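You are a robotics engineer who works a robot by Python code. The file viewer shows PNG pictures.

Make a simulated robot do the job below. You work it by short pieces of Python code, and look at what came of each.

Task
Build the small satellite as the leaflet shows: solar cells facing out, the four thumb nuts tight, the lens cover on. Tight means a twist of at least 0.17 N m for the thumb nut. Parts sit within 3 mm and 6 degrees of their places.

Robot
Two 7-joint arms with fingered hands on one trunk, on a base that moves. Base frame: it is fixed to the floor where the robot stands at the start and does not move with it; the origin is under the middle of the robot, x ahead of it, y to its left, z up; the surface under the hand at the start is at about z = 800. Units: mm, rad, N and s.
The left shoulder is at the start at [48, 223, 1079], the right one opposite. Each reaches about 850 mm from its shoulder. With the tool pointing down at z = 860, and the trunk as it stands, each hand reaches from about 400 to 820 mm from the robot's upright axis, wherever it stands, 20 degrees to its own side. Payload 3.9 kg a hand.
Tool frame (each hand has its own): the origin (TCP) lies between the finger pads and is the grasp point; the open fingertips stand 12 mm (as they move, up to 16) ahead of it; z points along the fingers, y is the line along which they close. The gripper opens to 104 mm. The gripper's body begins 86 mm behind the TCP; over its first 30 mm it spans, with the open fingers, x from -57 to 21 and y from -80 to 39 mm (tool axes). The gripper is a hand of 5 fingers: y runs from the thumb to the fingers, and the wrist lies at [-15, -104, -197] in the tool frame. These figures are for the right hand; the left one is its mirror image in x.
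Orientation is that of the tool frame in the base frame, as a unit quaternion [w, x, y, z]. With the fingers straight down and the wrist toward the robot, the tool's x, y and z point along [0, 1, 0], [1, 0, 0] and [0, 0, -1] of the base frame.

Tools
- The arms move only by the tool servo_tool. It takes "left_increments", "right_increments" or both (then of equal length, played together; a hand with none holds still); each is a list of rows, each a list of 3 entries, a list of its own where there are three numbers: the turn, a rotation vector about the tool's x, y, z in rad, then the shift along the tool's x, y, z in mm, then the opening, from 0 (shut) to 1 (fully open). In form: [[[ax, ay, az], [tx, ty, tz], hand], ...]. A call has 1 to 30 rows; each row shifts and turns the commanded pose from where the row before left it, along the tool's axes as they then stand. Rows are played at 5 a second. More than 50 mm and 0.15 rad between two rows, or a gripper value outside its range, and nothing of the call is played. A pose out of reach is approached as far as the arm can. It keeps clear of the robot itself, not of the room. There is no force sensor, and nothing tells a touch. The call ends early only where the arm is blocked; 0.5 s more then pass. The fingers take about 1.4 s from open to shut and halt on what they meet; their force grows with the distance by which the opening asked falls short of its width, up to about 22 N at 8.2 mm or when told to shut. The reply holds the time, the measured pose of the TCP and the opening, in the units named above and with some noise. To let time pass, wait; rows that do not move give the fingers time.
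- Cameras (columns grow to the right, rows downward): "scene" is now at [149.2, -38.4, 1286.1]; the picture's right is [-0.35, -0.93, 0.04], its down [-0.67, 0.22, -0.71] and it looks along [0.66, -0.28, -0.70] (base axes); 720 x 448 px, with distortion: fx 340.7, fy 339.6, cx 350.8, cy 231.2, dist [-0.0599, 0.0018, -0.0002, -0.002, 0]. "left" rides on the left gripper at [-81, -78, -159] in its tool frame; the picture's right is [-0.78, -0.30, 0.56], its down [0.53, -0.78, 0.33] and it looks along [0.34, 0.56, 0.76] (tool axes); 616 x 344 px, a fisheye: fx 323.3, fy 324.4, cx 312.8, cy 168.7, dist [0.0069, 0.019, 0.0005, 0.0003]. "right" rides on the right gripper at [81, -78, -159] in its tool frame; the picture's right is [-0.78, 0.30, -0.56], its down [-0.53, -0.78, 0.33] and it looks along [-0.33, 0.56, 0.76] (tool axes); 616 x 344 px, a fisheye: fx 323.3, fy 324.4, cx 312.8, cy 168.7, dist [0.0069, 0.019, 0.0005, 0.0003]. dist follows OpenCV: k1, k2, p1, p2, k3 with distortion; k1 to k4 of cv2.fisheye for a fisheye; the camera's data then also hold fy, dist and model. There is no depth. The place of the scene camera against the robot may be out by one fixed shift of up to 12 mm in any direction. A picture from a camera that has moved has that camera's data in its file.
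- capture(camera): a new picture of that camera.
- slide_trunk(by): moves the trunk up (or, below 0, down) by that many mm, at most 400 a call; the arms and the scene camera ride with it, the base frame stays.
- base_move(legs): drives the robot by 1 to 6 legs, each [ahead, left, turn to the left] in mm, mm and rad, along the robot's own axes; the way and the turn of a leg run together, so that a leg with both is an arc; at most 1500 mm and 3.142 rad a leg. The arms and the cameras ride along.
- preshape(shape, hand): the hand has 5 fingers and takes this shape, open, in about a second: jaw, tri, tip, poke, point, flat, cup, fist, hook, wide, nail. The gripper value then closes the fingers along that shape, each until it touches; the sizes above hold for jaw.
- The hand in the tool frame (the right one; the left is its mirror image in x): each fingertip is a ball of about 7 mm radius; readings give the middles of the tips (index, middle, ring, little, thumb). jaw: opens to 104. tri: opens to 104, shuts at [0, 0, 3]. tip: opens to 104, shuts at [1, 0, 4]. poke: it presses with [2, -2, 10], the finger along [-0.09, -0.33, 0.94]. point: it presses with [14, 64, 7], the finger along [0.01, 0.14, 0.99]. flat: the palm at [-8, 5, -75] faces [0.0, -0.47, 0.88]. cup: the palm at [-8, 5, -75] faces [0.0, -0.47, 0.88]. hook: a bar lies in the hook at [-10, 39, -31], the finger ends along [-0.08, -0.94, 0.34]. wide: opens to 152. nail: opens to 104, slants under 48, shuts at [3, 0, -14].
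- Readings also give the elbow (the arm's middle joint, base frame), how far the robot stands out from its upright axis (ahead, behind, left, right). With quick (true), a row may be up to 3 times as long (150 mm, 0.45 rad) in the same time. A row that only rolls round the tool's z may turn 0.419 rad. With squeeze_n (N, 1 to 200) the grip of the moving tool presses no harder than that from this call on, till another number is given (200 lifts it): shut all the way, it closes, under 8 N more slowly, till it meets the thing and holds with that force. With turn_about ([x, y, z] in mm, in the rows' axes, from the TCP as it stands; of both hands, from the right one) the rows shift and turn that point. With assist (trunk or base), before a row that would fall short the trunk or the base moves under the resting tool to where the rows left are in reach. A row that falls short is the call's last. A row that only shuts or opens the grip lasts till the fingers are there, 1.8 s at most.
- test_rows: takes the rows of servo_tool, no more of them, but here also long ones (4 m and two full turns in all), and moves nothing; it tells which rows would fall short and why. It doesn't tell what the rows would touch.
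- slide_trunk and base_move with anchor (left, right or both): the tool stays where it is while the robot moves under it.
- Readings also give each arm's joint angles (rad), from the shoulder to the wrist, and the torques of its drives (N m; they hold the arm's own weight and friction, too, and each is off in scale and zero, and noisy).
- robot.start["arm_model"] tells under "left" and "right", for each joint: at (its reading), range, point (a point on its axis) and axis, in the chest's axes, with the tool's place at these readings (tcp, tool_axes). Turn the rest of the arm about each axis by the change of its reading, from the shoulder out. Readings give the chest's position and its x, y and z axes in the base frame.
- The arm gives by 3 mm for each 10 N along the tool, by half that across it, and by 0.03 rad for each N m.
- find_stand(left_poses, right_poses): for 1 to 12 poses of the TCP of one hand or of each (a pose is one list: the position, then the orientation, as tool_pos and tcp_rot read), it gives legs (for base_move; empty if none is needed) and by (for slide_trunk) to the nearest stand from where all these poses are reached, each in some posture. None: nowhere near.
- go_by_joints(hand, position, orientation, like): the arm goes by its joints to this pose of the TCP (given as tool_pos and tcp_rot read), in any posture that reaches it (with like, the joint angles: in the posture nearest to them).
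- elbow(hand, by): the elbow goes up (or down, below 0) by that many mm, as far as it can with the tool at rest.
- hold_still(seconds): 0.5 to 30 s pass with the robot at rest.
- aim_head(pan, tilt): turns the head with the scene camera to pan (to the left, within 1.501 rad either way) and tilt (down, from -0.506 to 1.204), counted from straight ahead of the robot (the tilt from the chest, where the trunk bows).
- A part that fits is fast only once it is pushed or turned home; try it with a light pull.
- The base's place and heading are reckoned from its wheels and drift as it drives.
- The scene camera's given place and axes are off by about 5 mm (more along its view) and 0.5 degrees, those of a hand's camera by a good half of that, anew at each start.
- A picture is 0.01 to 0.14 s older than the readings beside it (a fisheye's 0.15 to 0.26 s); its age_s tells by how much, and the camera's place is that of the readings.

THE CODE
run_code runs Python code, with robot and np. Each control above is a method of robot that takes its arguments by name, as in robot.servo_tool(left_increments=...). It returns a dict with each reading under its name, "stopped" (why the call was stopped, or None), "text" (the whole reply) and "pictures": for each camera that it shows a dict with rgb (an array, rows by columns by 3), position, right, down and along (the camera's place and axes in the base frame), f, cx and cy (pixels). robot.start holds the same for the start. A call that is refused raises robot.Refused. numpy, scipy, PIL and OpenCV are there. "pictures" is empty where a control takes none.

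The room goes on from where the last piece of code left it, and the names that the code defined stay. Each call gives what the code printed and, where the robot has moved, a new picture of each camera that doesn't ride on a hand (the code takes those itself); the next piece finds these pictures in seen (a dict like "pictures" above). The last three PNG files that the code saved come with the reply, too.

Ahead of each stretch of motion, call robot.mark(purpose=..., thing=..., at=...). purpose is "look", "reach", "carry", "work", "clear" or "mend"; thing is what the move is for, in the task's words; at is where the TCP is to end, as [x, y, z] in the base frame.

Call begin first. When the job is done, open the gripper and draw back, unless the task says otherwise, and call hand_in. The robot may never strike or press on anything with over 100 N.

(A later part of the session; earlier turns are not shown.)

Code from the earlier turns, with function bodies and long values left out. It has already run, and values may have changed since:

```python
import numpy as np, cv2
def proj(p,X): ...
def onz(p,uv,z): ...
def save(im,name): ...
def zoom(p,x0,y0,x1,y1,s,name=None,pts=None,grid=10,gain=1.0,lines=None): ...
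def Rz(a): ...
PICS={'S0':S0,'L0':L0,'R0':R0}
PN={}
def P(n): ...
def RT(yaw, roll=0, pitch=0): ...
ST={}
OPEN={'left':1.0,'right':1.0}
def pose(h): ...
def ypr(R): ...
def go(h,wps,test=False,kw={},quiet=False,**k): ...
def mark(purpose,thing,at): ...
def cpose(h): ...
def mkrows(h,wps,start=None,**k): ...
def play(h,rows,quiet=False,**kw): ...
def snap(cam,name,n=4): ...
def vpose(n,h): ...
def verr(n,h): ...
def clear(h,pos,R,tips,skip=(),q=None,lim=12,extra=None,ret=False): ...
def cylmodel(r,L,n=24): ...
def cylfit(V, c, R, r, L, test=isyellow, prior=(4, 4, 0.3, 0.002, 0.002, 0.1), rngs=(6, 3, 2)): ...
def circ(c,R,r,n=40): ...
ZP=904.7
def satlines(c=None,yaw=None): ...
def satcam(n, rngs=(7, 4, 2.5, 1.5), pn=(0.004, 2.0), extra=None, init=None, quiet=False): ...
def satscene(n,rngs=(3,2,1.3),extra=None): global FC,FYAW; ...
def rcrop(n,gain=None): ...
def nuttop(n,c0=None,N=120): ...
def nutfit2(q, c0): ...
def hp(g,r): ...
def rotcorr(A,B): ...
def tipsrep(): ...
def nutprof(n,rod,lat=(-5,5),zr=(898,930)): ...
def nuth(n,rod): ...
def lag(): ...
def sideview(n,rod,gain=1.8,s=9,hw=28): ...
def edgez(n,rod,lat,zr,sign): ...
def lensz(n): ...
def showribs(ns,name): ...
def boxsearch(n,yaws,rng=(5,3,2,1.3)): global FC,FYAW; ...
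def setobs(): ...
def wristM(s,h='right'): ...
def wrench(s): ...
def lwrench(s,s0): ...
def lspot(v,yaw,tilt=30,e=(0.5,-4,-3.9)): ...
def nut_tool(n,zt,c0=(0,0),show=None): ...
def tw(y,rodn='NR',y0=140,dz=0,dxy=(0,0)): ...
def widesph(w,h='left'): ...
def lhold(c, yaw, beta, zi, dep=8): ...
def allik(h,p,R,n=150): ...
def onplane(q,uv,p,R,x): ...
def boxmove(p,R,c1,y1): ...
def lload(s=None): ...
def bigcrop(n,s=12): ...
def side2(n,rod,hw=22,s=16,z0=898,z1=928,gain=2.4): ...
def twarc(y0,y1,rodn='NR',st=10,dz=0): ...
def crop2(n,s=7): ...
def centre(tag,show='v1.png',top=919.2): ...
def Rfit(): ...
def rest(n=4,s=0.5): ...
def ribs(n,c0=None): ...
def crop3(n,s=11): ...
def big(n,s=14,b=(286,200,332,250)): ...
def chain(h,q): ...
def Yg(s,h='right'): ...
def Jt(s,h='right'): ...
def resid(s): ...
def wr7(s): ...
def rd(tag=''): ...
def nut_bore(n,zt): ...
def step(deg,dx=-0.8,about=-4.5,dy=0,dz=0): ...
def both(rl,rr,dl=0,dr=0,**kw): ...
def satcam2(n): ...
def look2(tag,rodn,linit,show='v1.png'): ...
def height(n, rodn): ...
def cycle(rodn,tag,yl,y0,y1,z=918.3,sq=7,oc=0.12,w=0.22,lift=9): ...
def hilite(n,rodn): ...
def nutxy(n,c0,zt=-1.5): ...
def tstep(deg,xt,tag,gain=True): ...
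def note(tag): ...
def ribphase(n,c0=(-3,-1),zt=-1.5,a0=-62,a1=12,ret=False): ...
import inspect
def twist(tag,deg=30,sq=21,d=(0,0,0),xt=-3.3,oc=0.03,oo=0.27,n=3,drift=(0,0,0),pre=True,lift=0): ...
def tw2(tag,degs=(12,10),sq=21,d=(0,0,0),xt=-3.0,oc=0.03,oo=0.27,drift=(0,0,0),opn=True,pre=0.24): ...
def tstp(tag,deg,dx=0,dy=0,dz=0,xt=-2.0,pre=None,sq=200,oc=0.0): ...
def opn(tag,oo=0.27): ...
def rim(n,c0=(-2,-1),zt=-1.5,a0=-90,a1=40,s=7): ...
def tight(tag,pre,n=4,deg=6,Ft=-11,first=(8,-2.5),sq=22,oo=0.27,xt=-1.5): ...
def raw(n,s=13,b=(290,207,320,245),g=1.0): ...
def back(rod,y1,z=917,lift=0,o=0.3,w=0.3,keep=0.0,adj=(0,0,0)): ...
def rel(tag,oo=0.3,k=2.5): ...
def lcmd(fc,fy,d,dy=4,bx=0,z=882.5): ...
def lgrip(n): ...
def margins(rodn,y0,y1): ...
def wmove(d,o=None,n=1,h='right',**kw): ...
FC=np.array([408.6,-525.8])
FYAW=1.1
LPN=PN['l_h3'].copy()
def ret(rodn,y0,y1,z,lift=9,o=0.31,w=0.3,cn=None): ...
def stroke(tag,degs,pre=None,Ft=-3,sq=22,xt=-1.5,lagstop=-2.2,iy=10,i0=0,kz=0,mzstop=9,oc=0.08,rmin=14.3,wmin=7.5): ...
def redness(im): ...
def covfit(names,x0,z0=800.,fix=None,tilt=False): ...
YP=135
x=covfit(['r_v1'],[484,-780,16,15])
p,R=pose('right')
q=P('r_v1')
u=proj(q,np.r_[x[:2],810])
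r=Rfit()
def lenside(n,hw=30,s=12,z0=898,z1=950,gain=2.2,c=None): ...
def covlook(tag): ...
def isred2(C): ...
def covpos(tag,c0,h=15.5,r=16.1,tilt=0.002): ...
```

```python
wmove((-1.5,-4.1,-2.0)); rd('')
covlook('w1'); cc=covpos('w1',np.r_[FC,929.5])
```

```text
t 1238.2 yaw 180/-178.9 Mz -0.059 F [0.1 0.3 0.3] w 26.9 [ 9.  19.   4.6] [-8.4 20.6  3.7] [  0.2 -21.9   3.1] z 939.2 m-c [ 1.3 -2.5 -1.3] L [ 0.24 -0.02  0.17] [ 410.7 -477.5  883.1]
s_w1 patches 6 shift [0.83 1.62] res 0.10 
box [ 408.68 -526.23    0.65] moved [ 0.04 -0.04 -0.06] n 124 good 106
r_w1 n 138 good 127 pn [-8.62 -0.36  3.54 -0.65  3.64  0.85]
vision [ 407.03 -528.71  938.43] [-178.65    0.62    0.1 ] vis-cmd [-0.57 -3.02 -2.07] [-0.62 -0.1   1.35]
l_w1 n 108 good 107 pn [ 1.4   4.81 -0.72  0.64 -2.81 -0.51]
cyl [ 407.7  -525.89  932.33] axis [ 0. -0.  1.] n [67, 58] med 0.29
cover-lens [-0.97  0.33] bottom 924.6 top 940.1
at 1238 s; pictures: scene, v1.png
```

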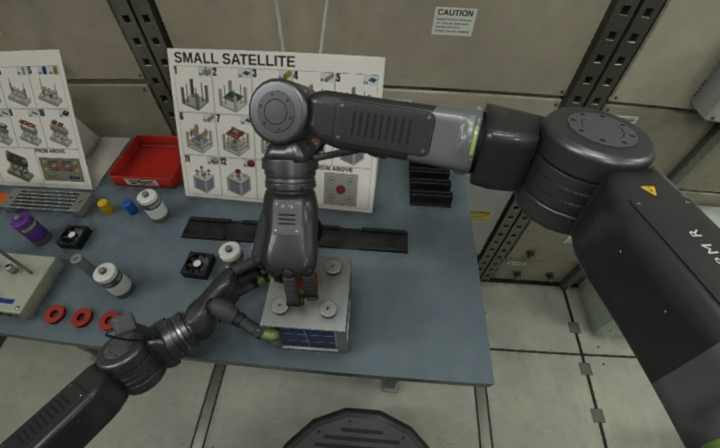

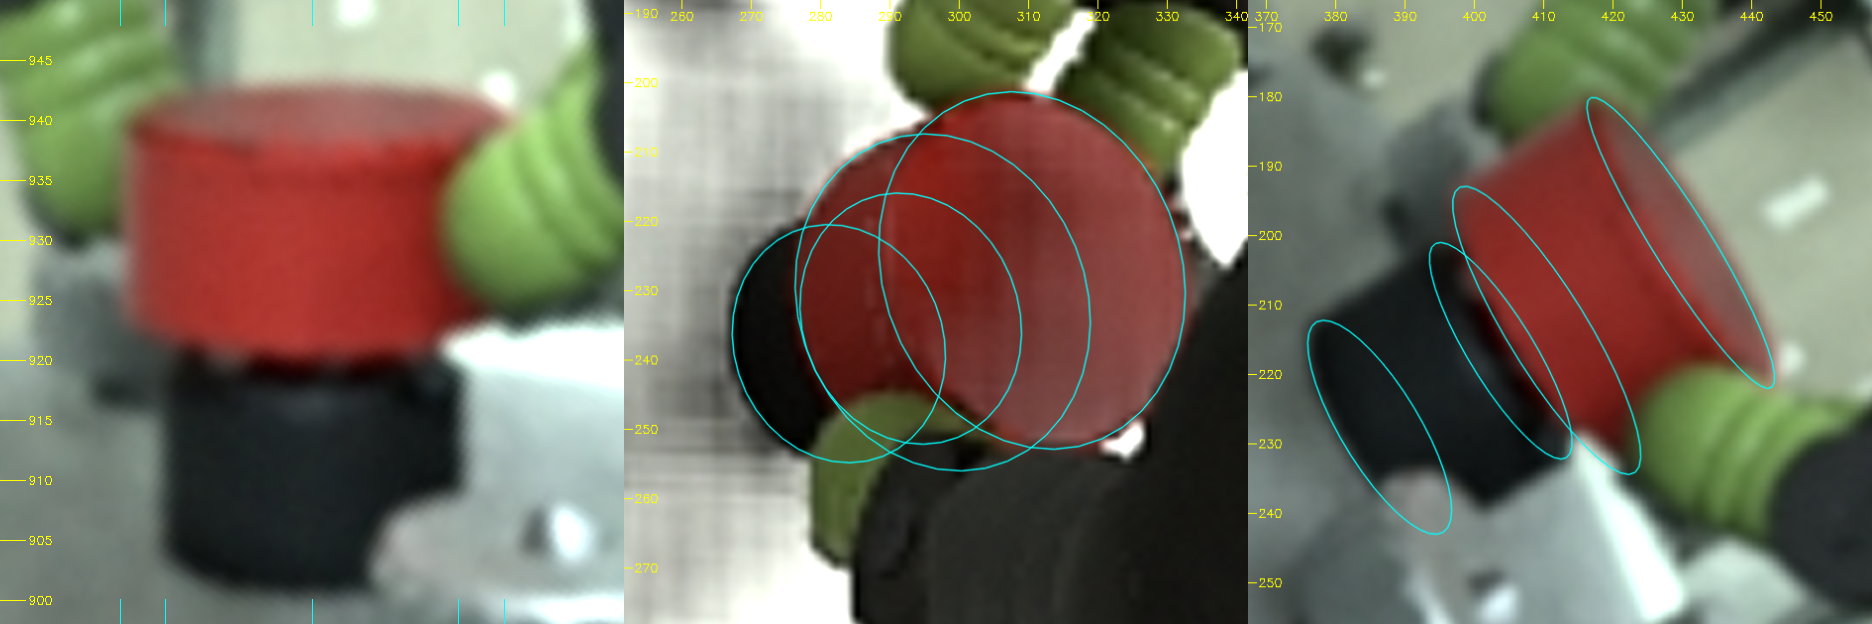

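```python
wmove((0.5,-0.2,-4.5)); wmove((0,0,-4.5),n=2); rd('9')
covlook('w2'); cc=covpos('w2',np.r_[FC,924])
```

```text
9 t 1239.6 yaw 180/-178.7 Mz -0.030 F [-0.2 -0.5  1.4] w 27.0 [ 9.  19.   4.6] [-8.4 20.6  3.7] [  0.4 -21.5   2.5] z 930.3 m-c [ 1.4 -2.4 -1.2] L [0.14 0.03 0.12] [ 410.7 -477.4  883.1]
s_w2 patches 6 shift [0.89 1.6 ] res 0.11 
box [ 408.65 -526.17    0.76] moved [-0.02  0.06  0.11] n 121 good 101
r_w2 n 134 good 125 pn [-4.69  1.24  3.55 -1.3   2.81 -0.47]
vision [ 407.99 -529.56  929.78] [-178.64    0.41   -0.03] vis-cmd [-0.11 -3.67 -1.72] [-0.41  0.03  1.36]
l_w2 n 107 good 105 pn [ 2.03  4.56  0.97  0.21 -3.02 -0.4 ]
cyl [ 408.75 -526.51  923.98] axis [-0. -0.  1.] n [65, 67] med 0.42
cover-lens [ 0.1  -0.34] bottom 916.2 top 931.7
at 1240 s; pictures: scene, v1.png
```

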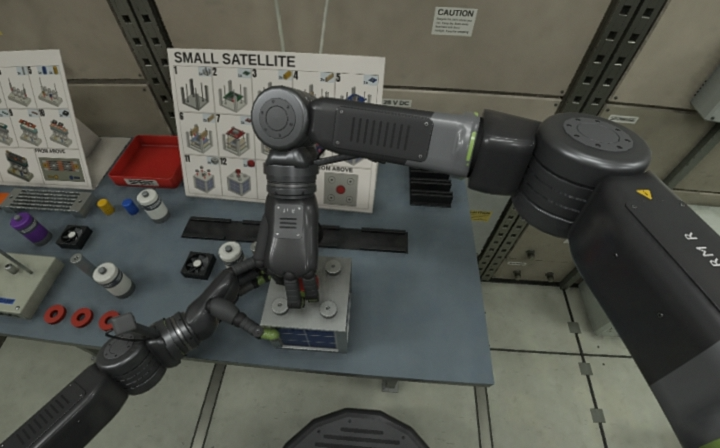

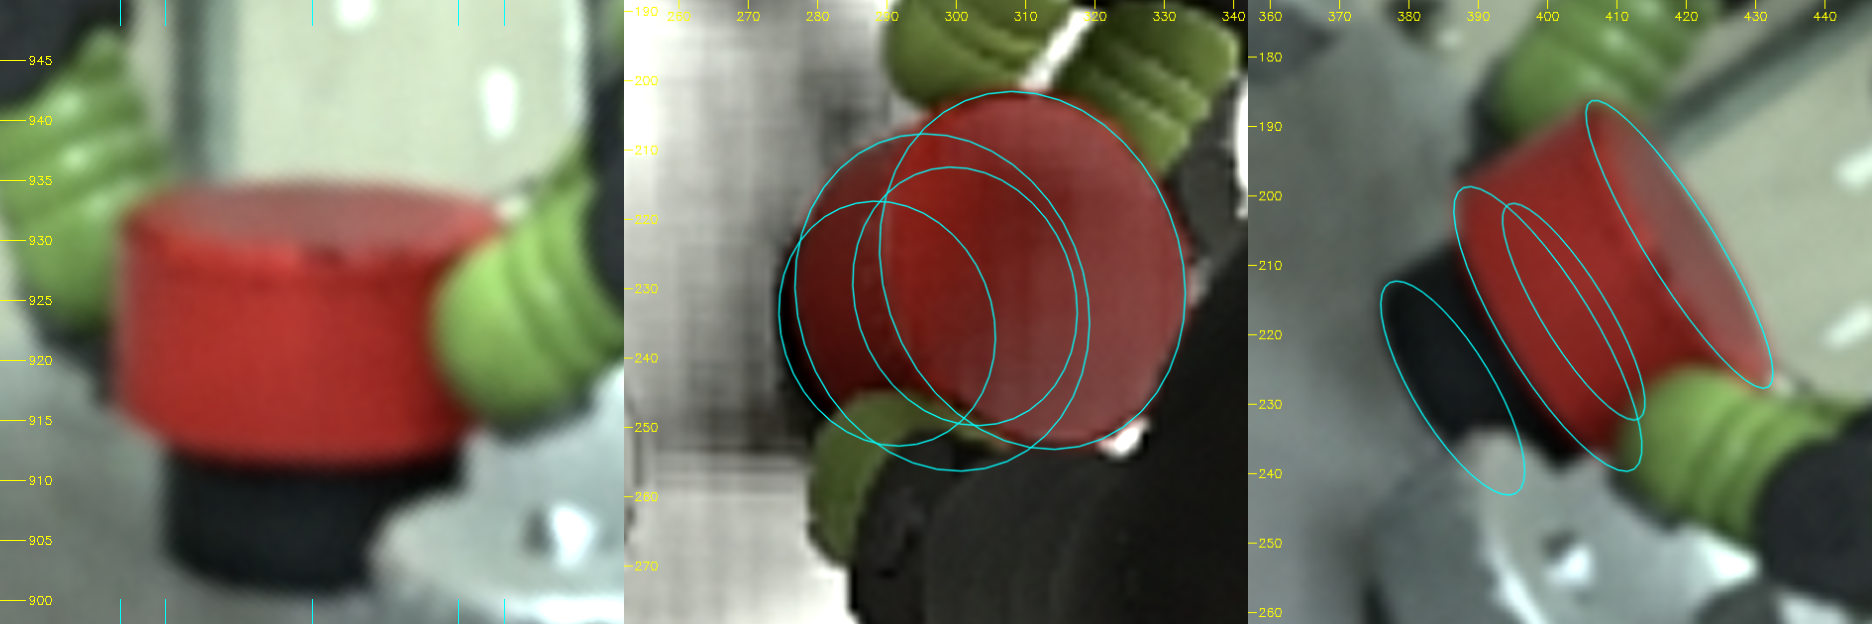

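```python
mark('work','lens cover',np.r_[FC,919])
for i in range(6):
    wmove((0,0,-2.5),o=0.15,squeeze_n=18); rd('push %d'%i); F=wr7(ST)[:3]
    if F[2]>11 or Rfit()[1]<18.5 or ST['stopped']: break
covlook('w3'); cc=covpos('w3',np.r_[FC,916])
```

```text
push 0 t 1240.3 yaw 180/-178.7 Mz -0.071 F [-0.1  0.1  0.4] w 26.9 [ 9.2 18.7  3.1] [-8.4 20.6  3.7] [ -0.1 -19.6   2. ] z 927.5 m-c [ 2.2 -2.8 -1.5] L [0.15 0.14 0.14] [ 410.7 -477.4  883.1]
push 1 t 1240.8 yaw 180/-178.7 Mz 0.004 F [-0.2 -0.6 -0.1] w 25.8 [ 9.4 17.7  4.3] [-8.4 20.6  3.7] [ -0.1 -19.6   2. ] z 925.9 m-c [ 2.3 -2.4 -0.6] L [0.14 0.1  0.12] [ 410.7 -477.4  883.1]
push 2 t 1241.5 yaw 180/-178.7 Mz 0.002 F [0.2 1.  3. ] w 26.0 [ 9.1 16.7  4.1] [-8.7 20.1  5. ] [ -0.1 -19.6   2. ] z 922.8 m-c [ 1.4 -2.6 -1.2] L [0.12 0.24 0.12] [ 410.6 -477.4  883.1]
push 3 t 1242.2 yaw 180/-178.9 Mz 0.008 F [-1.3  0.5  3.8] w 21.4 [ 9.9 15.7  4.2] [-9.3 20.   4.3] [  2.4 -19.3   4.1] z 922.1 m-c [ 1.5 -3.9  0.6] L [ 0.11 -0.02  0.13] [ 410.6 -477.3  883.1]
push 4 t 1242.9 yaw 180/-178.9 Mz -0.077 F [-3.   1.   7.3] w 21.7 [ 9.6 14.5  3.5] [-10.1  20.1   4. ] [  2.4 -19.3   4.1] z 919.9 m-c [ 1.3 -2.9  0.9] L [ 0.16 -0.08  0.14] [ 410.5 -477.2  883.1]
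push 5 t 1243.6 yaw 180/-178.7 Mz -0.039 F [-2.4  1.6  9.3] w 20.5 [10.4 14.   4.2] [-10.2  20.6   3.9] [  2.4 -19.3   4.1] z 919.5 m-c [ 1.7 -4.2  3. ] L [ 0.13 -0.12  0.15] [ 410.4 -477.2  883.1]
s_w3 patches 6 shift [0.79 1.61] res 0.08 
box [ 408.44 -525.61    0.65] moved [-0.21  0.56 -0.11] n 115 good 107
r_w3 n 116 good 110 pn [-9.17 -2.26  0.94 -1.27  1.95 -0.71]
vision [ 407.71 -530.24  917.5 ] [-178.75    0.55    0.08] vis-cmd [-0.39 -4.35  1.  ] [-0.55 -0.08  1.25]
l_w3 n 107 good 106 pn [ 2.12  5.04 -0.8   0.68 -2.59 -0.44]
cyl [ 408.22 -525.13  916.58] axis [-0. -0.  1.] n [42, 62] med 0.41
cover-lens [-0.22  0.48] bottom 908.8 top 924.3
at 1244 s; pictures: scene, v1.png
```

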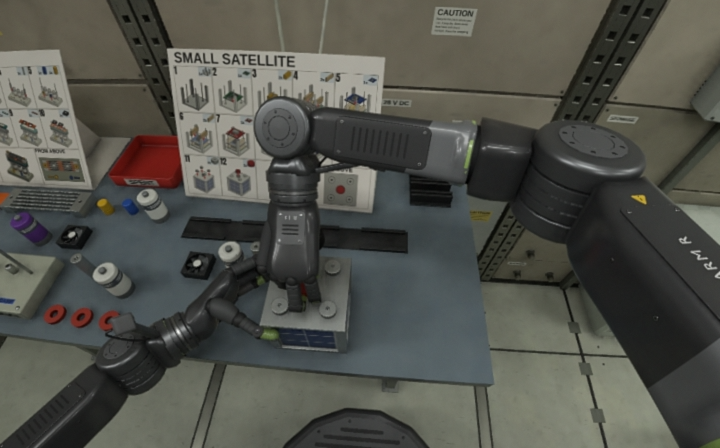

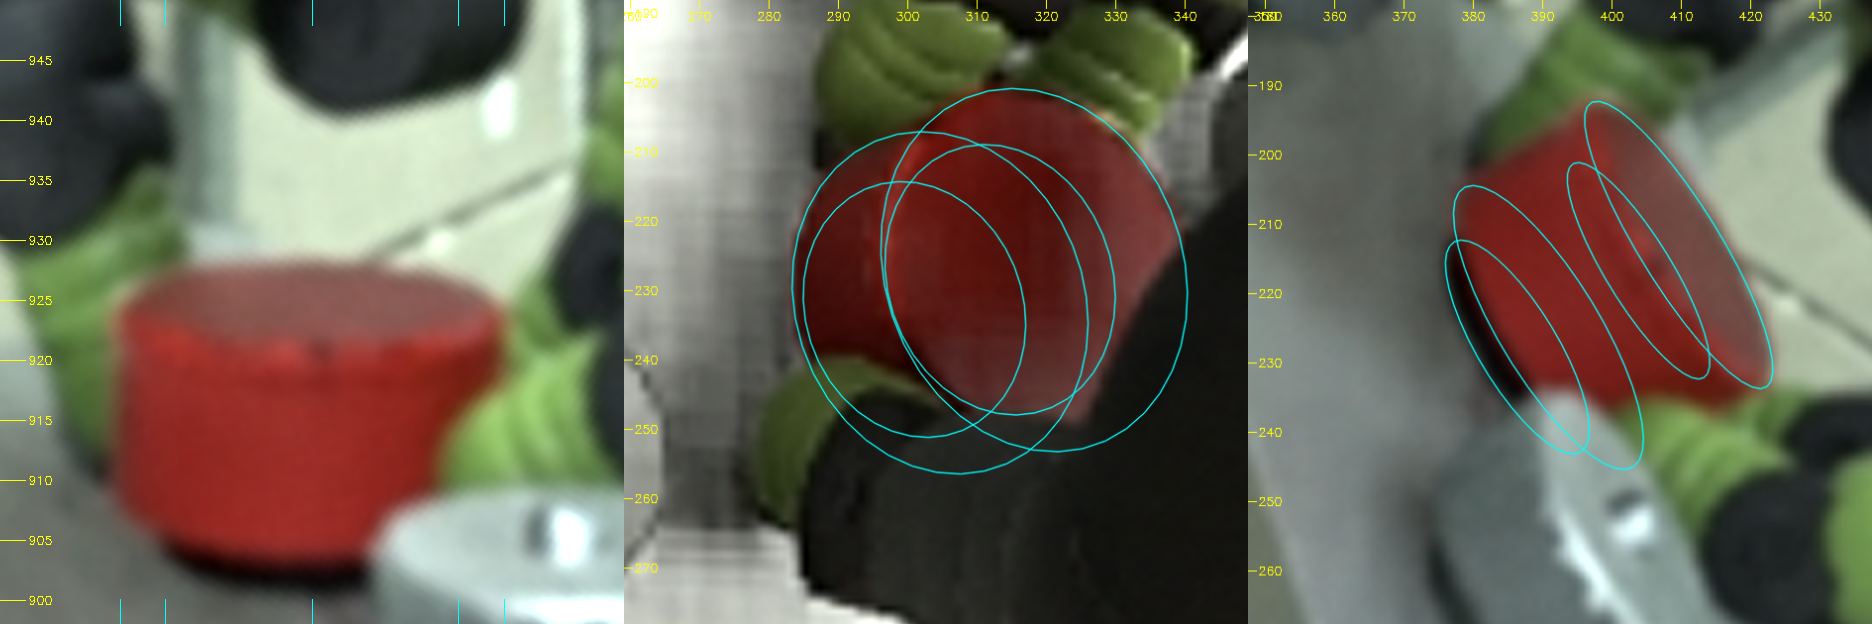

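```python
play('right',[[[0,0,0],[0,0,-3],0.3],[[0,0,0],[0,0,-3],0.4],[[0,0,0],[0,0,-9],0.4],[[0,0,0],[-1.5,0,-8],0.36],[[0,0,0],[-1,0,-1.5],0.2],[[0,0,0],[0,0,0],0.06]],quiet=True,squeeze_n=22); rd('above')
covlook('w4'); cc=covpos('w4',np.r_[FC,916.5]); pv,Rv=vpose('r_w4','right'); print('tips',np.round(pv+np.array(ST['right_fingertips'])[[0,1,4]]@Rv.T-np.r_[FC,0],1))
```

```text
above t 1246.5 yaw 180/-178.7 Mz 0.029 F [-0.  -0.  -0.3] w 5.2 [9.4 9.6 4.2] [-8.2  9.8  3.7] [  0.2 -10.3   3.3] z 939.8 m-c [ 1.7 -3.1 -1.2] L [0.09 0.21 0.1 ] [ 410.6 -477.1  883.2]
s_w4 patches 6 shift [0.99 1.72] res 0.09 
box [ 408.59 -526.01    0.75] moved [ 0.14 -0.4   0.09] n 124 good 101
r_w4 n 140 good 132 pn [-8.59 -0.66  3.84 -1.28  2.37 -0.12]
vision [ 407.34 -527.47  938.14] [-178.62    0.61   -0.02] vis-cmd [-0.76 -4.09 -2.86] [-0.61  0.01  1.38]
l_w4 n 110 good 108 pn [ 1.63  4.26 -0.23  0.38 -2.89 -0.56]
cyl [ 408.42 -525.96  916.96] axis [-0.  0.  1.] n [38, 64] med 0.30
cover-lens [-0.16  0.05] bottom 909.2 top 924.7
tips [[-10.6 -11.1 934. ]
 [-11.2   6.5 934.4]
 [  9.1  -1.4 934.8]]
at 1247 s; pictures: scene, v1.png
```

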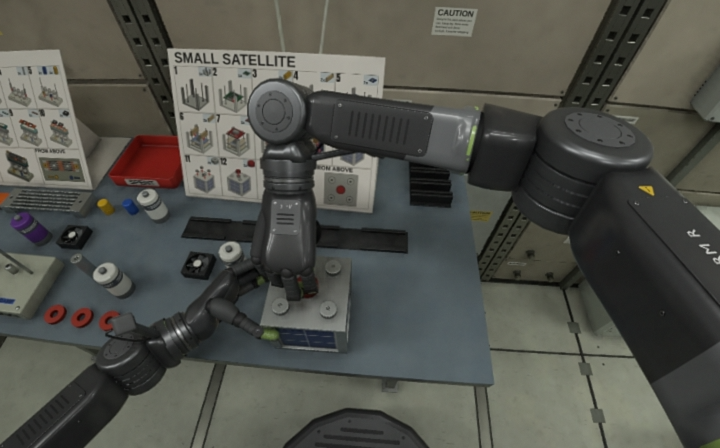

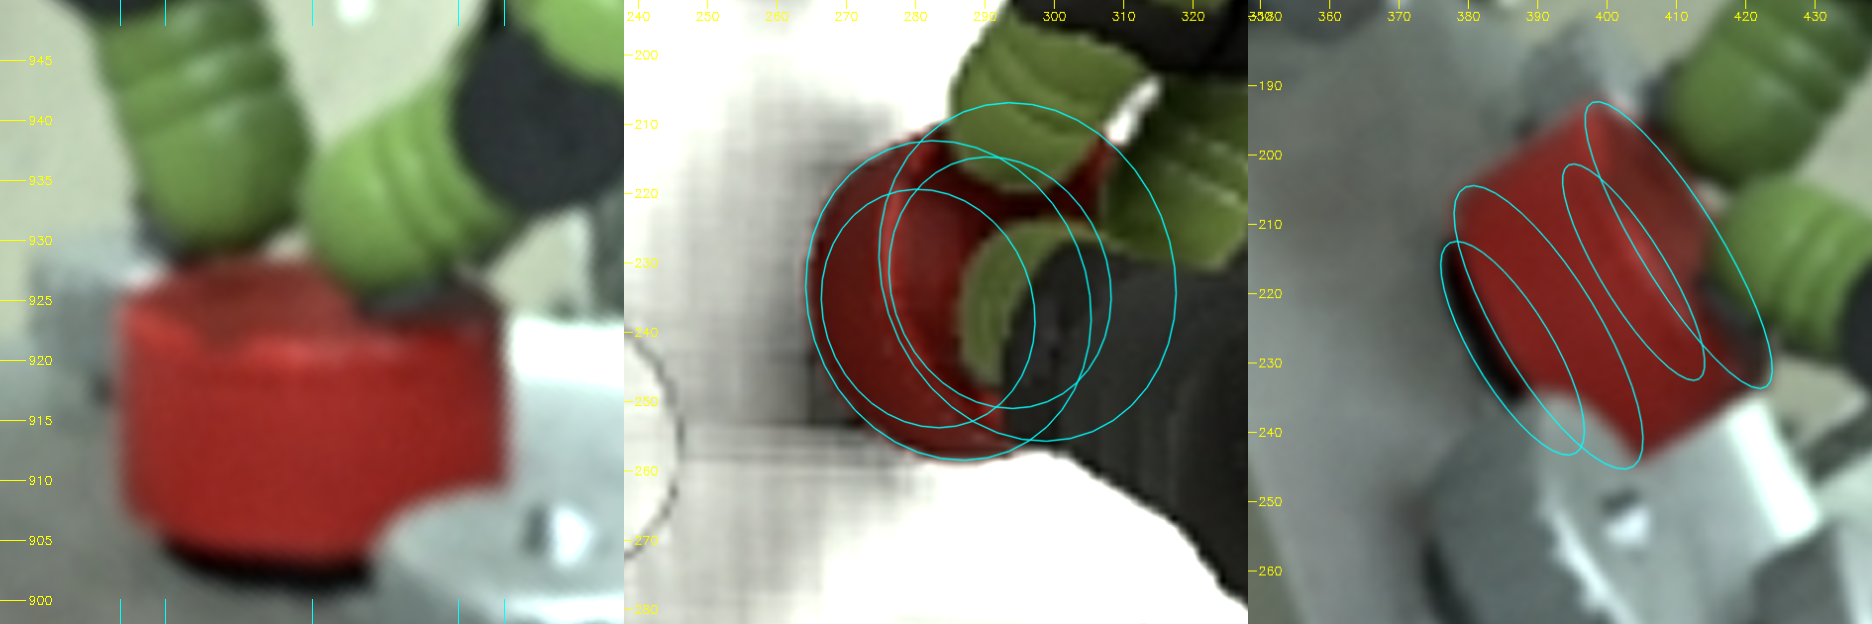

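```python
wmove((3.0,2.5,-1.0),o=0.0)
for i in range(5):
    wmove((0,0,-3.0 if i<3 else -2.5),o=0.0); rd('press %d'%i); F=wr7(ST)[:3]
    snap('left','l_x%d'%i,2); PN['l_x%d'%i]=PN['l_w4']
    if F[2]>19 or ST['stopped']: break
covlook('w5'); cc=covpos('w5',np.r_[FC,915]); pv,Rv=vpose('r_w5','right'); print('tips',np.round(pv+np.array(ST['right_fingertips'])[[0,1,4]]@Rv.T-np.r_[FC,0],1))
save(np.hstack([lenside('l_x%d'%j,hw=20,s=9,z1=940) for j in range(i+1)]),'v2.png')
```

```text
press 0 t 1248.0 yaw 180/-178.7 Mz 0.052 F [0.5 0.1 3.2] w 0.3 [9.4 0.2 1.2] [-10.2  -5.   -1.9] [ 0.7 13.9 -5. ] z 937.2 m-c [ 0.8 -2.1  0.2] L [ 0.05 -0.1   0.04] [ 410.5 -477.2  883.1]
press 1 t 1248.6 yaw 180/-178.7 Mz -0.007 F [-1.6 -0.7  8.6] w 0.3 [ 8.6 -0.5  0.7] [-10.   -5.7  -2.6] [ 0.4 13.6 -4.7] z 935.2 m-c [-1.1 -2.8  1.2] L [ 0.07 -0.47  0.02] [ 410.4 -477.1  883.2]
press 2 t 1249.2 yaw 180/-178.7 Mz -0.028 F [-1.7 -1.7 12.1] w 0.3 [ 8.6 -0.5  0.7] [-10.   -5.7  -2.6] [ 0.4 13.6 -4.7] z 935.1 m-c [-0.2 -2.3  4.1] L [ 0.   -0.52  0.05] [ 410.3 -477.1  883.2]
press 3 t 1249.8 yaw 180/-178.8 Mz -0.061 F [-3.9 -3.7 15.6] w 0.3 [ 8.6 -0.5  0.7] [-10.   -5.7  -2.6] [ 0.4 13.6 -4.7] z 934.9 m-c [-0.3 -2.2  6.4] L [ 0.09 -0.87  0.03] [ 409.3 -476.4  882.9]
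press 4 t 1250.3 yaw 180/-178.8 Mz -0.107 F [-5.3 -4.1 20.9] w 0.3 [ 7.6 -1.3  0.6] [-10.   -5.7  -2.6] [ 0.4 13.6 -4.7] z 934.6 m-c [-0.7 -2.3  8.6] L [ 0.08 -1.14  0.04] [ 409.3 -476.5  883. ]
s_w5 patches 6 shift [0.68 1.75] res 0.10 
box [ 407.64 -525.17    0.79] moved [-0.95  0.85  0.04] n 121 good 101
r_w5 n 152 good 152 pn [-6.33  1.17  2.92 -1.2   3.42 -0.61]
vision [ 407.89 -524.07  933.15] [-178.56    0.56   -0.1 ] vis-cmd [-3.2  -3.18  7.15] [-0.56  0.1   1.44]
l_w5 n 110 good 109 pn [ 0.57  5.26  0.13 -0.5  -2.06 -0.49]
cyl [ 407.63 -525.37  915.55] axis [ 0. -0.  1.] n [46, 74] med 0.30
cover-lens [-0.01 -0.21] bottom 907.8 top 923.3
tips [[  1.7  -6.5 932.6]
 [  5.7  11.3 935.6]
 [-13.3   0.4 937.9]]
at 1250 s; pictures: scene, v1.png, v2.png
```

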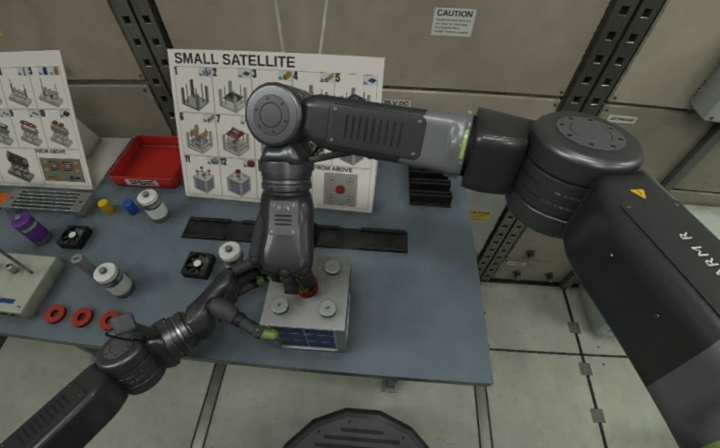

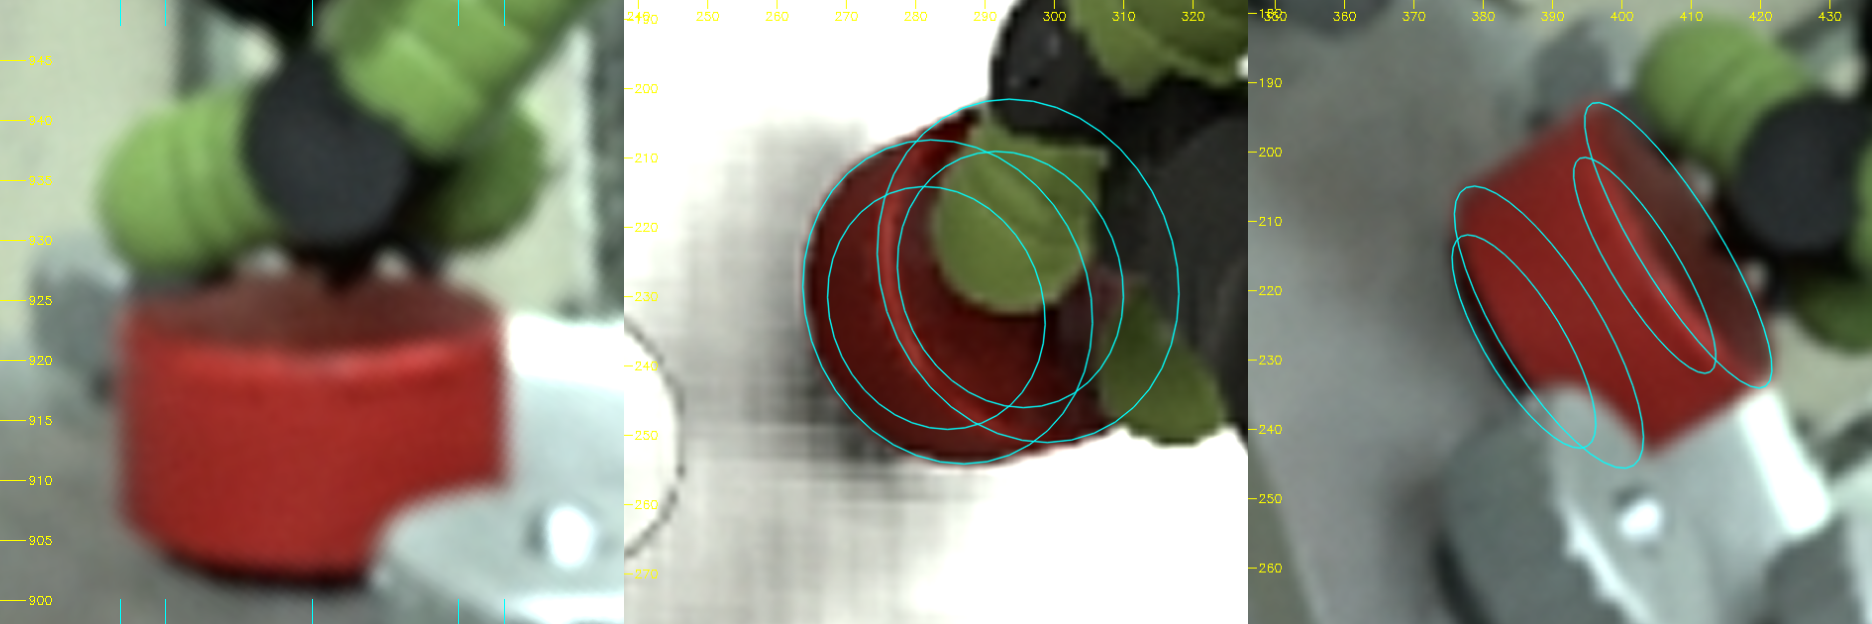

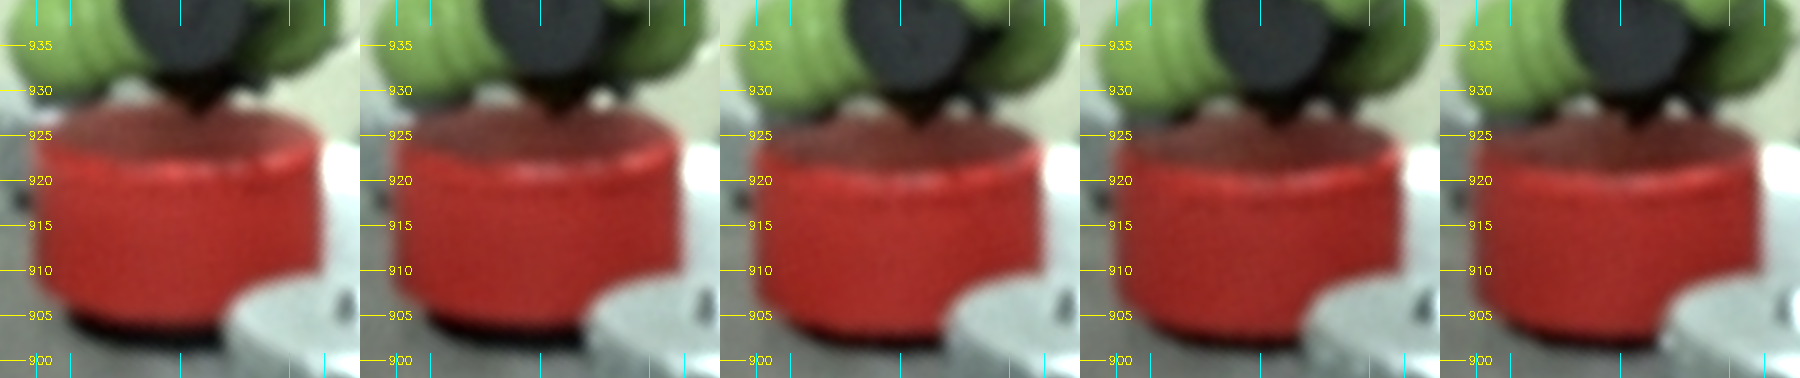

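```python
mark('work','lens cover',np.r_[FC,922])
pc,Rc=cpose('right'); xy=FC-np.array([-0.7,-3.6])-(RT(180)@np.array([-0.3,-0.5,0]))[:2]; print(pc,xy)
R=Rc
def wrow(d,o): return [[0,0,0],(R.T@np.array(d,float)).tolist(),o]
dxy=xy-pc[:2]
play('right',[wrow((0,0,7),0.0),wrow((0,0,7),0.0),wrow((dxy[0]/2,dxy[1]/2,2),0.14),wrow((dxy[0]/2,dxy[1]/2,0),0.28),wrow((0,0,0),0.42),wrow((0,0,-4),0.42),wrow((0,0,-7.5),0.42),wrow((0,0,-5),0.4)],quiet=True); rd('round')
covlook('w6'); cc=covpos('w6',np.r_[FC,915.5]); pv,Rv=vpose('r_w6','right'); print('cover in tool',Rv.T@(cc-pv))
```

```text
[ 411.1  -520.88  926.  ] [ 407.84 -521.87]
round t 1254.8 yaw 180/-178.8 Mz 0.015 F [-0.1  0.2  0.8] w 42.0 [ 8.  28.1  3.8] [-9.1 27.5  3.3] [ -0.1 -28.7   3. ] z 923.1 m-c [ 1.4 -4.9 -2.4] L [ 0.16 -0.12  0.08] [ 409.8 -476.5  882.8]
s_w6 patches 6 shift [0.98 1.69] res 0.09 
box [ 408.52 -526.15    0.62] moved [ 0.88 -0.98 -0.17] n 120 good 100
r_w6 n 130 good 128 pn [-3.06  0.09  1.25 -1.42  1.05 -0.17]
vision [ 406.88 -525.66  923.95] [-178.71    0.29   -0.03] vis-cmd [-0.96 -3.8  -1.55] [-0.29  0.03  1.29]
l_w6 n 106 good 102 pn [ 1.75  5.86 -2.1   0.91 -2.77 -0.31]
cyl [ 408.53 -526.16  915.92] axis [ 0. -0.  1.] n [69, 74] med 0.27
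cover-lens [ 0.01 -0.02] bottom 908.2 top 923.7
cover in tool [ 0.5  -1.65  8.03]
at 1255 s; pictures: scene, v1.png
```

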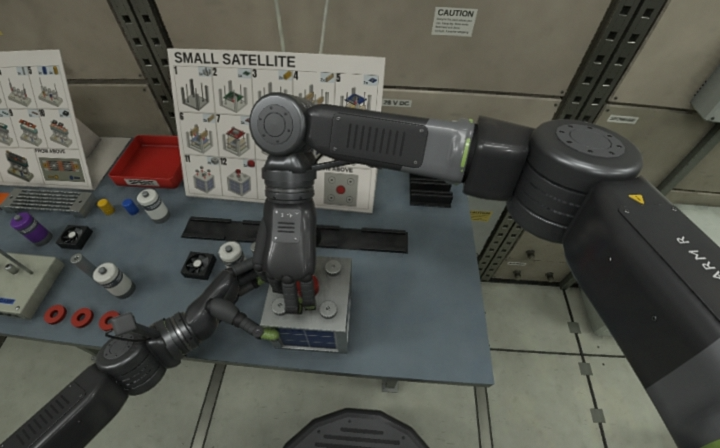

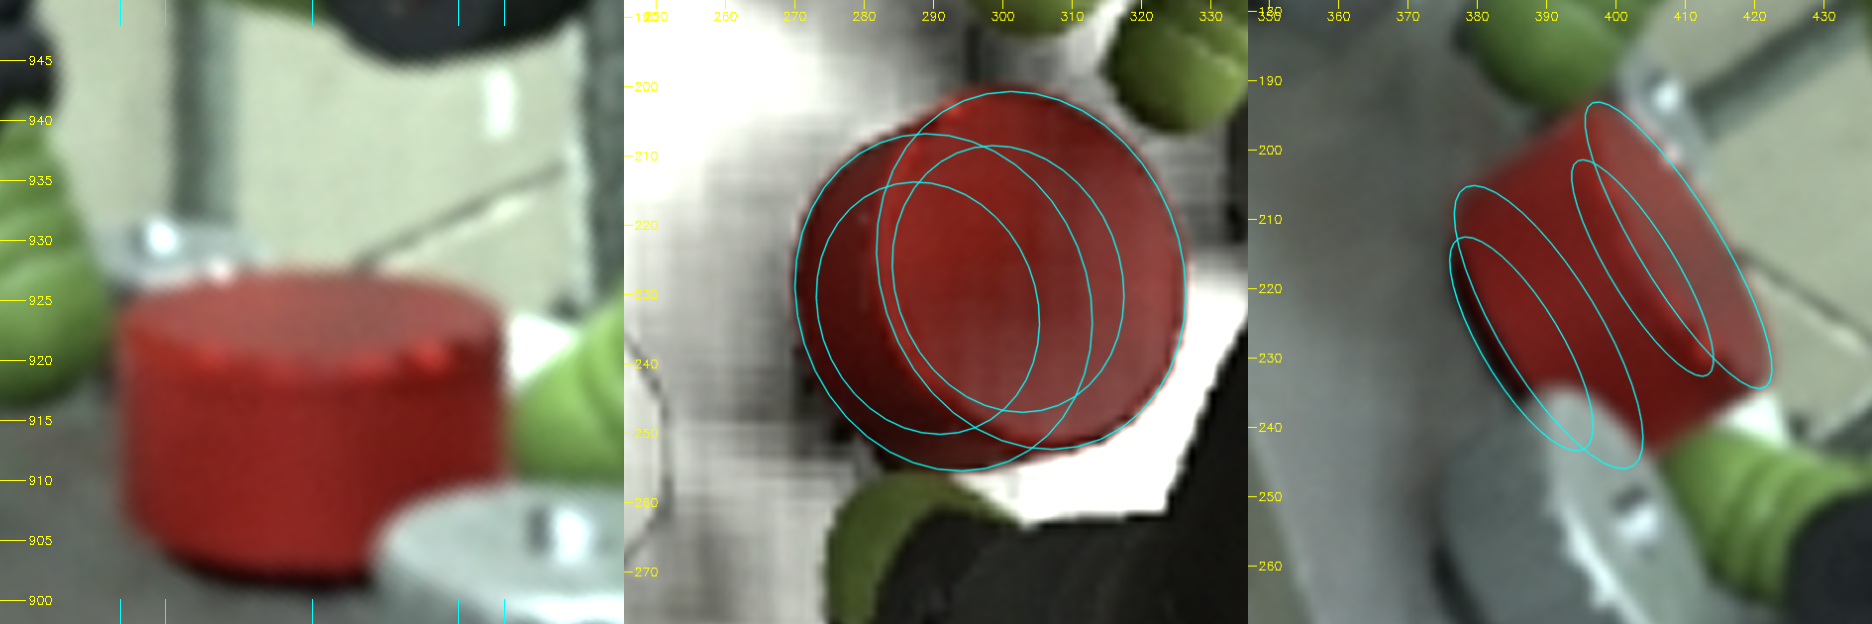

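```python
play('right',[wrow((0.8,0,-2.7),0.36),wrow((0,0,0),0.18)],quiet=True,squeeze_n=5); rd('grip'); print(Rfit())
wmove((0,0,2.2)); rd('pull 1')
if wr7(ST)[2]>-2.5: wmove((0,0,2.0)); rd('pull 2')
covlook('w7'); cc=covpos('w7',np.r_[FC,916])
```

```text
grip t 1256.1 yaw 180/-178.9 Mz 0.049 F [0.1 1.2 0.1] w 29.6 [ 9.7 19.9  2.9] [-9.3 21.1  5.1] [  0.4 -21.    2.9] z 921.3 m-c [ 1.3 -3.6 -1.5] L [0.12 0.05 0.09] [ 409.8 -476.5  882.8]
(array([-1. ,  0.8]), 21.9)
pull 1 t 1256.6 yaw 180/-178.9 Mz -0.004 F [-1.   0.5 -3.5] w 29.0 [ 8.9 20.6  2.2] [-9.3 21.1  5.1] [  0.4 -21.    2.9] z 922.0 m-c [ 0.9 -2.  -3. ] L [0.11 0.08 0.12] [ 409.8 -476.5  882.8]
s_w7 patches 6 shift [0.94 1.61] res 0.06 
box [ 408.19 -525.99    0.6 ] moved [-0.33  0.16 -0.02] n 121 good 103
r_w7 n 132 good 134 pn [-4.54  1.47  0.62 -1.5   1.5  -1.41]
vision [ 407.67 -526.17  920.7 ] [-178.72    0.5     0.06] vis-cmd [-0.97 -4.3  -4.3 ] [-0.5  -0.07  1.29]
l_w7 n 110 good 108 pn [ 1.34  4.65 -2.32  0.54 -2.68 -0.47]
cyl [ 408.03 -526.08  915.89] axis [0. 0. 1.] n [65, 64] med 0.25
cover-lens [-0.17 -0.1 ] bottom 908.1 top 923.6
at 1257 s; pictures: scene, v1.png
```

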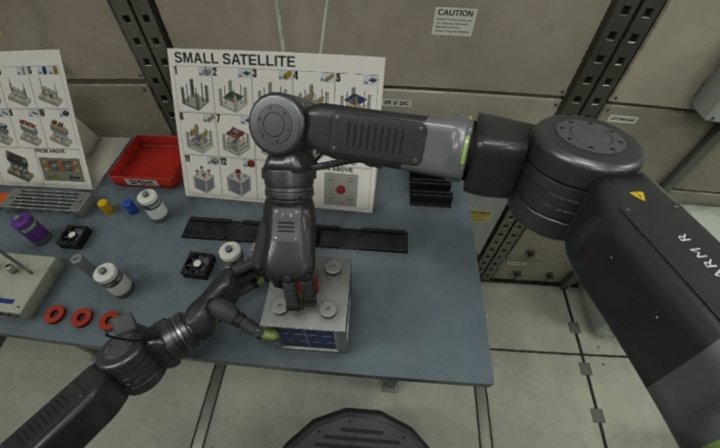

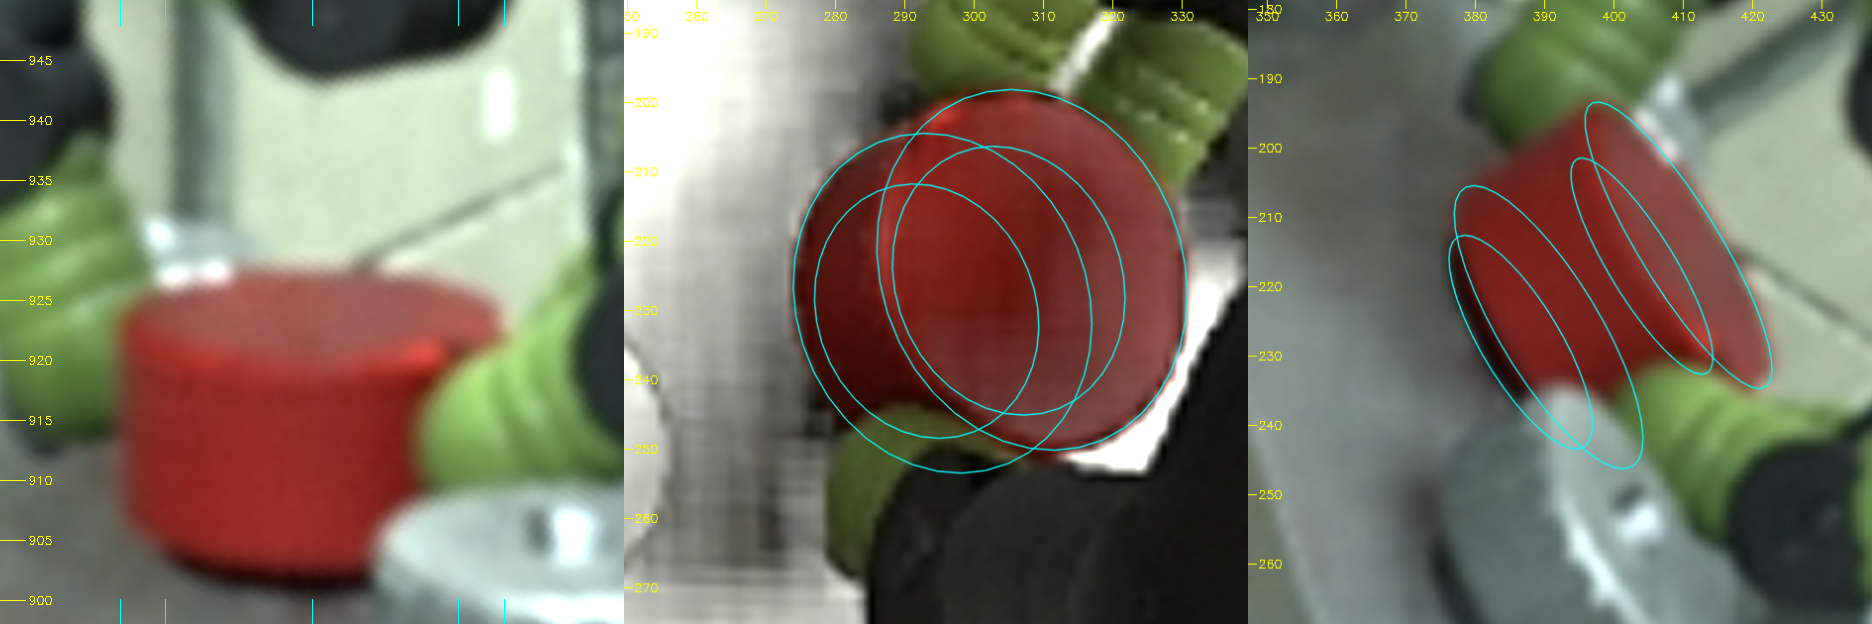

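```python
setobs(); pl,Rl=cpose('left'); pv,Rv=vpose('l_w7','left'); print(pl,pv,ypr(Rl))
for w in (118,128,136,145):
    print(w,[(round(float(v),1),k,n) for v,k,n in clear('left',pv,Rv,widesph(w),skip=('table',),lim=20)])
for w,d in ((136,(0,0,30)),(136,(-2,6,30)),(136,(-3,12,60)),(136,(-10,40,90))):
    print(w,d,[(round(float(v),1),k,n) for v,k,n in clear('left',pv+d,Rv,widesph(w),skip=('table',),lim=20)])
q=P('s_w7'); save(zoom(q,195,230,320,355,7.5,grid=10,gain=1.5),'v1.png')
```

```text
[ 409.26 -476.69  887.41] [ 410.85 -479.01  880.68] [  5.88 -85.     0.  ]
118 [(-7.0, 'sat', 'thumbtip'), (3.5, 'tube2', 'little'), (8.6, 'bottle2', 'little'), (10.4, 'nutNL', 'thumbtip')]
128 [(-2.7, 'sat', 'thumbtip'), (-0.3, 'tube2', 'little'), (5.8, 'bottle2', 'little'), (16.2, 'nutNL', 'thumbtip'), (19.8, 'bottletop2', 'little')]
136 [(-2.8, 'tube2', 'little'), (1.0, 'sat', 'thumbtip'), (3.6, 'bottle2', 'little'), (17.6, 'bottletop2', 'little')]
145 [(-4.8, 'tube2', 'little'), (0.9, 'bottle2', 'little'), (5.8, 'sat', 'thumbtip'), (14.9, 'bottletop2', 'little')]
136 (0, 0, 30) [(-2.8, 'tube2', 'little'), (3.6, 'bottle2', 'little'), (3.6, 'sat', 'thumbtip'), (17.6, 'bottletop2', 'little')]
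136 (-2, 6, 30) [(-0.5, 'bottle2', 'little'), (-0.4, 'tube2', 'little'), (6.5, 'sat', 'thumbtip'), (13.5, 'bottletop2', 'little')]
136 (-3, 12, 60) [(6.4, 'bottle2', 'little'), (10.6, 'bottletop2', 'little'), (16.8, 'tube2', 'littletip'), (18.5, 'sat', 'ringtip')]
136 (-10, 40, 90) []
at 1257 s; pictures: v1.png
```

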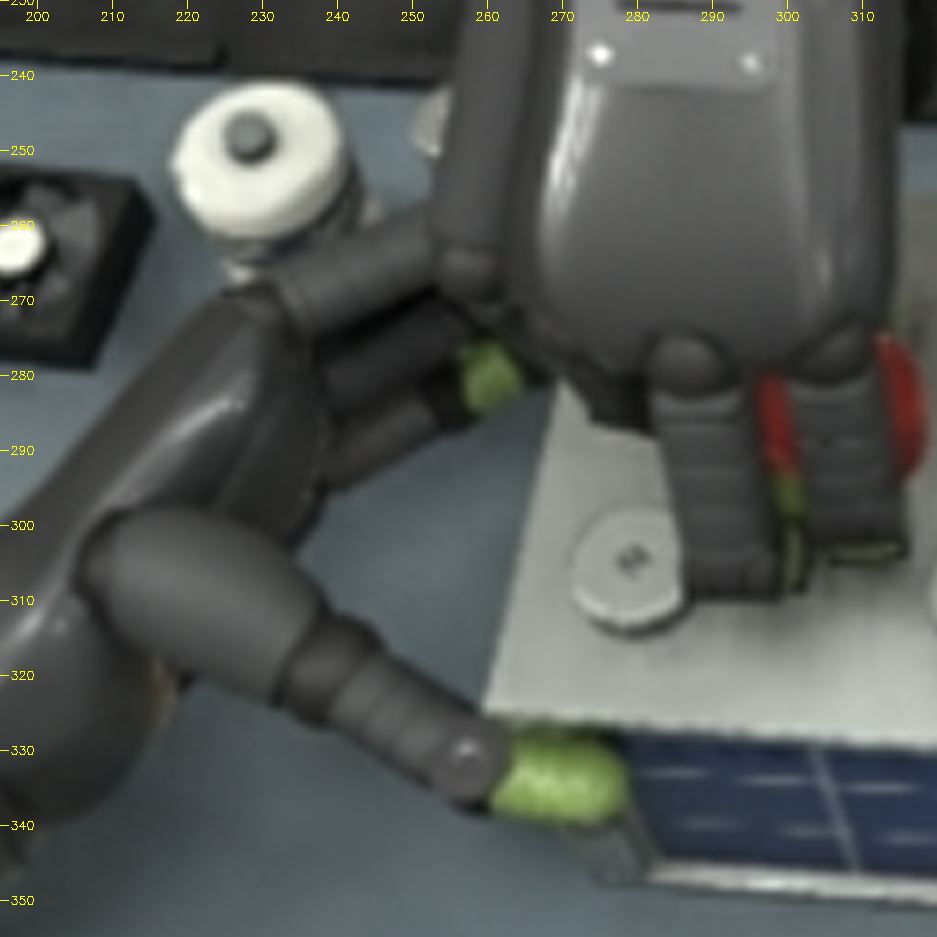

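```python
q=P('s_am'); pv0,Rv0=vpose('l_am','left')
J={'iMCP':((233,296),893),'iPIP':((245.5,272.5),892),'iDIP':((259,261),891.5),'itip':((269,258.5),891),'tIP':((286,341.5),885),'ttip':((301,348.5),884.6),'tMCP':((266,338),886)}
TJ={k:Rv0.T@(onz(q,np.array(u,float),z)-pv0) for k,(u,z) in J.items()}
print({k:np.round(v,1).tolist() for k,v in TJ.items()})
for dx,dyaw in ((0,0),(-2,0),(-2,3)):
    R_=Rz(dyaw)@Rv; p_=pv+[dx,0,0]; W={k:p_+R_@v for k,v in TJ.items()}
    chain=np.array([W[k] for k in('iMCP','iPIP','iDIP','itip')]); C=np.vstack([np.linspace(a,b,10) for a,b in zip(chain[:-1],chain[1:])])
    d=lambda c,r:np.round(min((np.linalg.norm(C[:,:2]+o-c,axis=1)-r-9).min() for o in([0,0],[0,6],[-5,20])),1)
    th=np.array([W[k] for k in('tMCP','tIP','ttip')]); T=np.vstack([np.linspace(a,b,10) for a,b in zip(th[:-1],th[1:])]); B=(T-np.r_[FC,0])@Rz(FYAW); db=np.hypot(np.clip(np.abs(B[:,0])-60,0,None),np.clip(B[:,1]-60,0,None)).min()-8.5
    B2=(C-np.r_[FC,0])@Rz(FYAW); df=np.hypot(np.clip(np.abs(B2[:,0])-60,0,None),np.clip(B2[:,1]-60,0,None)).min()-8
    print(dx,dyaw,'tube',d(np.array([495.7,-417.5]),10),'bottle',d(np.array([482,-368]),20),'thumb-box %.1f fingers-box %.1f'%(db,df))
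```

```text
{'iMCP': [-2.3, 35.2, -81.7], 'iPIP': [-3.7, 68.2, -54.1], 'iDIP': [-5.3, 80.5, -28.6], 'itip': [-6.1, 78.6, -12.3], 'tIP': [1.6, -62.0, -29.7], 'ttip': [0.8, -80.1, -13.7], 'tMCP': [2.6, -45.7, -54.3]}
0 0 tube -5.2 bottle 4.2 thumb-box -0.0 fingers-box 13.2
-2 0 tube -3.4 bottle 5.3 thumb-box 1.4 fingers-box 11.3
-2 3 tube -2.3 bottle 4.5 thumb-box -0.2 fingers-box 11.9
at 1257 s; pictures: none, as the robot has not moved
```

```python
pl,Rl=cpose('left'); pr,Rr=cpose('right')
endR=np.array([400,-690,1010.]); endL=pl+[-25,70,125]
mark('clear','satellite',endR)
R=Rr; rr=[wrow((0,0,-1),0.28),wrow((0,0,0),0.42)]
o0=OPEN['right']; OPEN['right']=0.42
rr+=mkrows('right',[(pr+[0,0,40],Rr,0.44,10),(endR,RT(140),0.6,22)],start=(pr+[0,0,-1],Rr),blend=18); OPEN['right']=o0
def lrow(d,o): return [[0,0,0],(Rl.T@np.array(d,float)).tolist(),o]
rl=[lrow((0,0,0),0.70),lrow((0,0,0),0.70),lrow((-1,0,0),0.82),lrow((-3,0,0),0.88),lrow((-3,0,0),0.92)]
both(rl,rr[:5])
for c in ['scene','left']: snap(c,c[0]+'_y0',3)
satscene('s_y0'); satcam('l_y0',rngs=(6,4,2.5,1.5),pn=(0.008,3),init=LPN); lgrip('l_y0')
save(zoom(PICS['s_y0'],195,230,320,355,7.5,grid=10,gain=1.5),'v1.png')
```

```text
left t 1259.5 pos [ 404.   -477.74  884.7 ] ypr [  4.93 -85.01  -0.98] w 139.8 meas-cmd [ 1.74 -1.06 -2.71] [-0.   -0.09  0.03] stopped None q [-0.483, 0.752, -0.14, 2.054, 2.447, -0.414, -0.424]
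right t 1259.5 pos [ 410.1  -524.94  942.5 ] ypr [-178.86    0.08    0.08] w 43.0 meas-cmd [ 1.46 -3.08 -1.69] [-0.08 -0.08  1.14] stopped None q [1.473, -0.077, -1.55, 1.295, 2.07, -1.696, -1.749]
s_y0 patches 6 shift [0.97 1.64] res 0.09 
box [ 408.15 -525.88    0.96] moved [-0.04  0.11  0.36] n 125 good 109
l_y0 n 114 good 114 pn [ 1.56  2.33  2.98  0.4  -2.87 -3.36]
left tips in box frame [[72.8, 60.6, 887.6], [73.1, 61.4, 871.0], [73.4, 67.1, 854.6], [-80.9, 47.6, 883.0]]
at 1260 s; pictures: scene, v1.png
```

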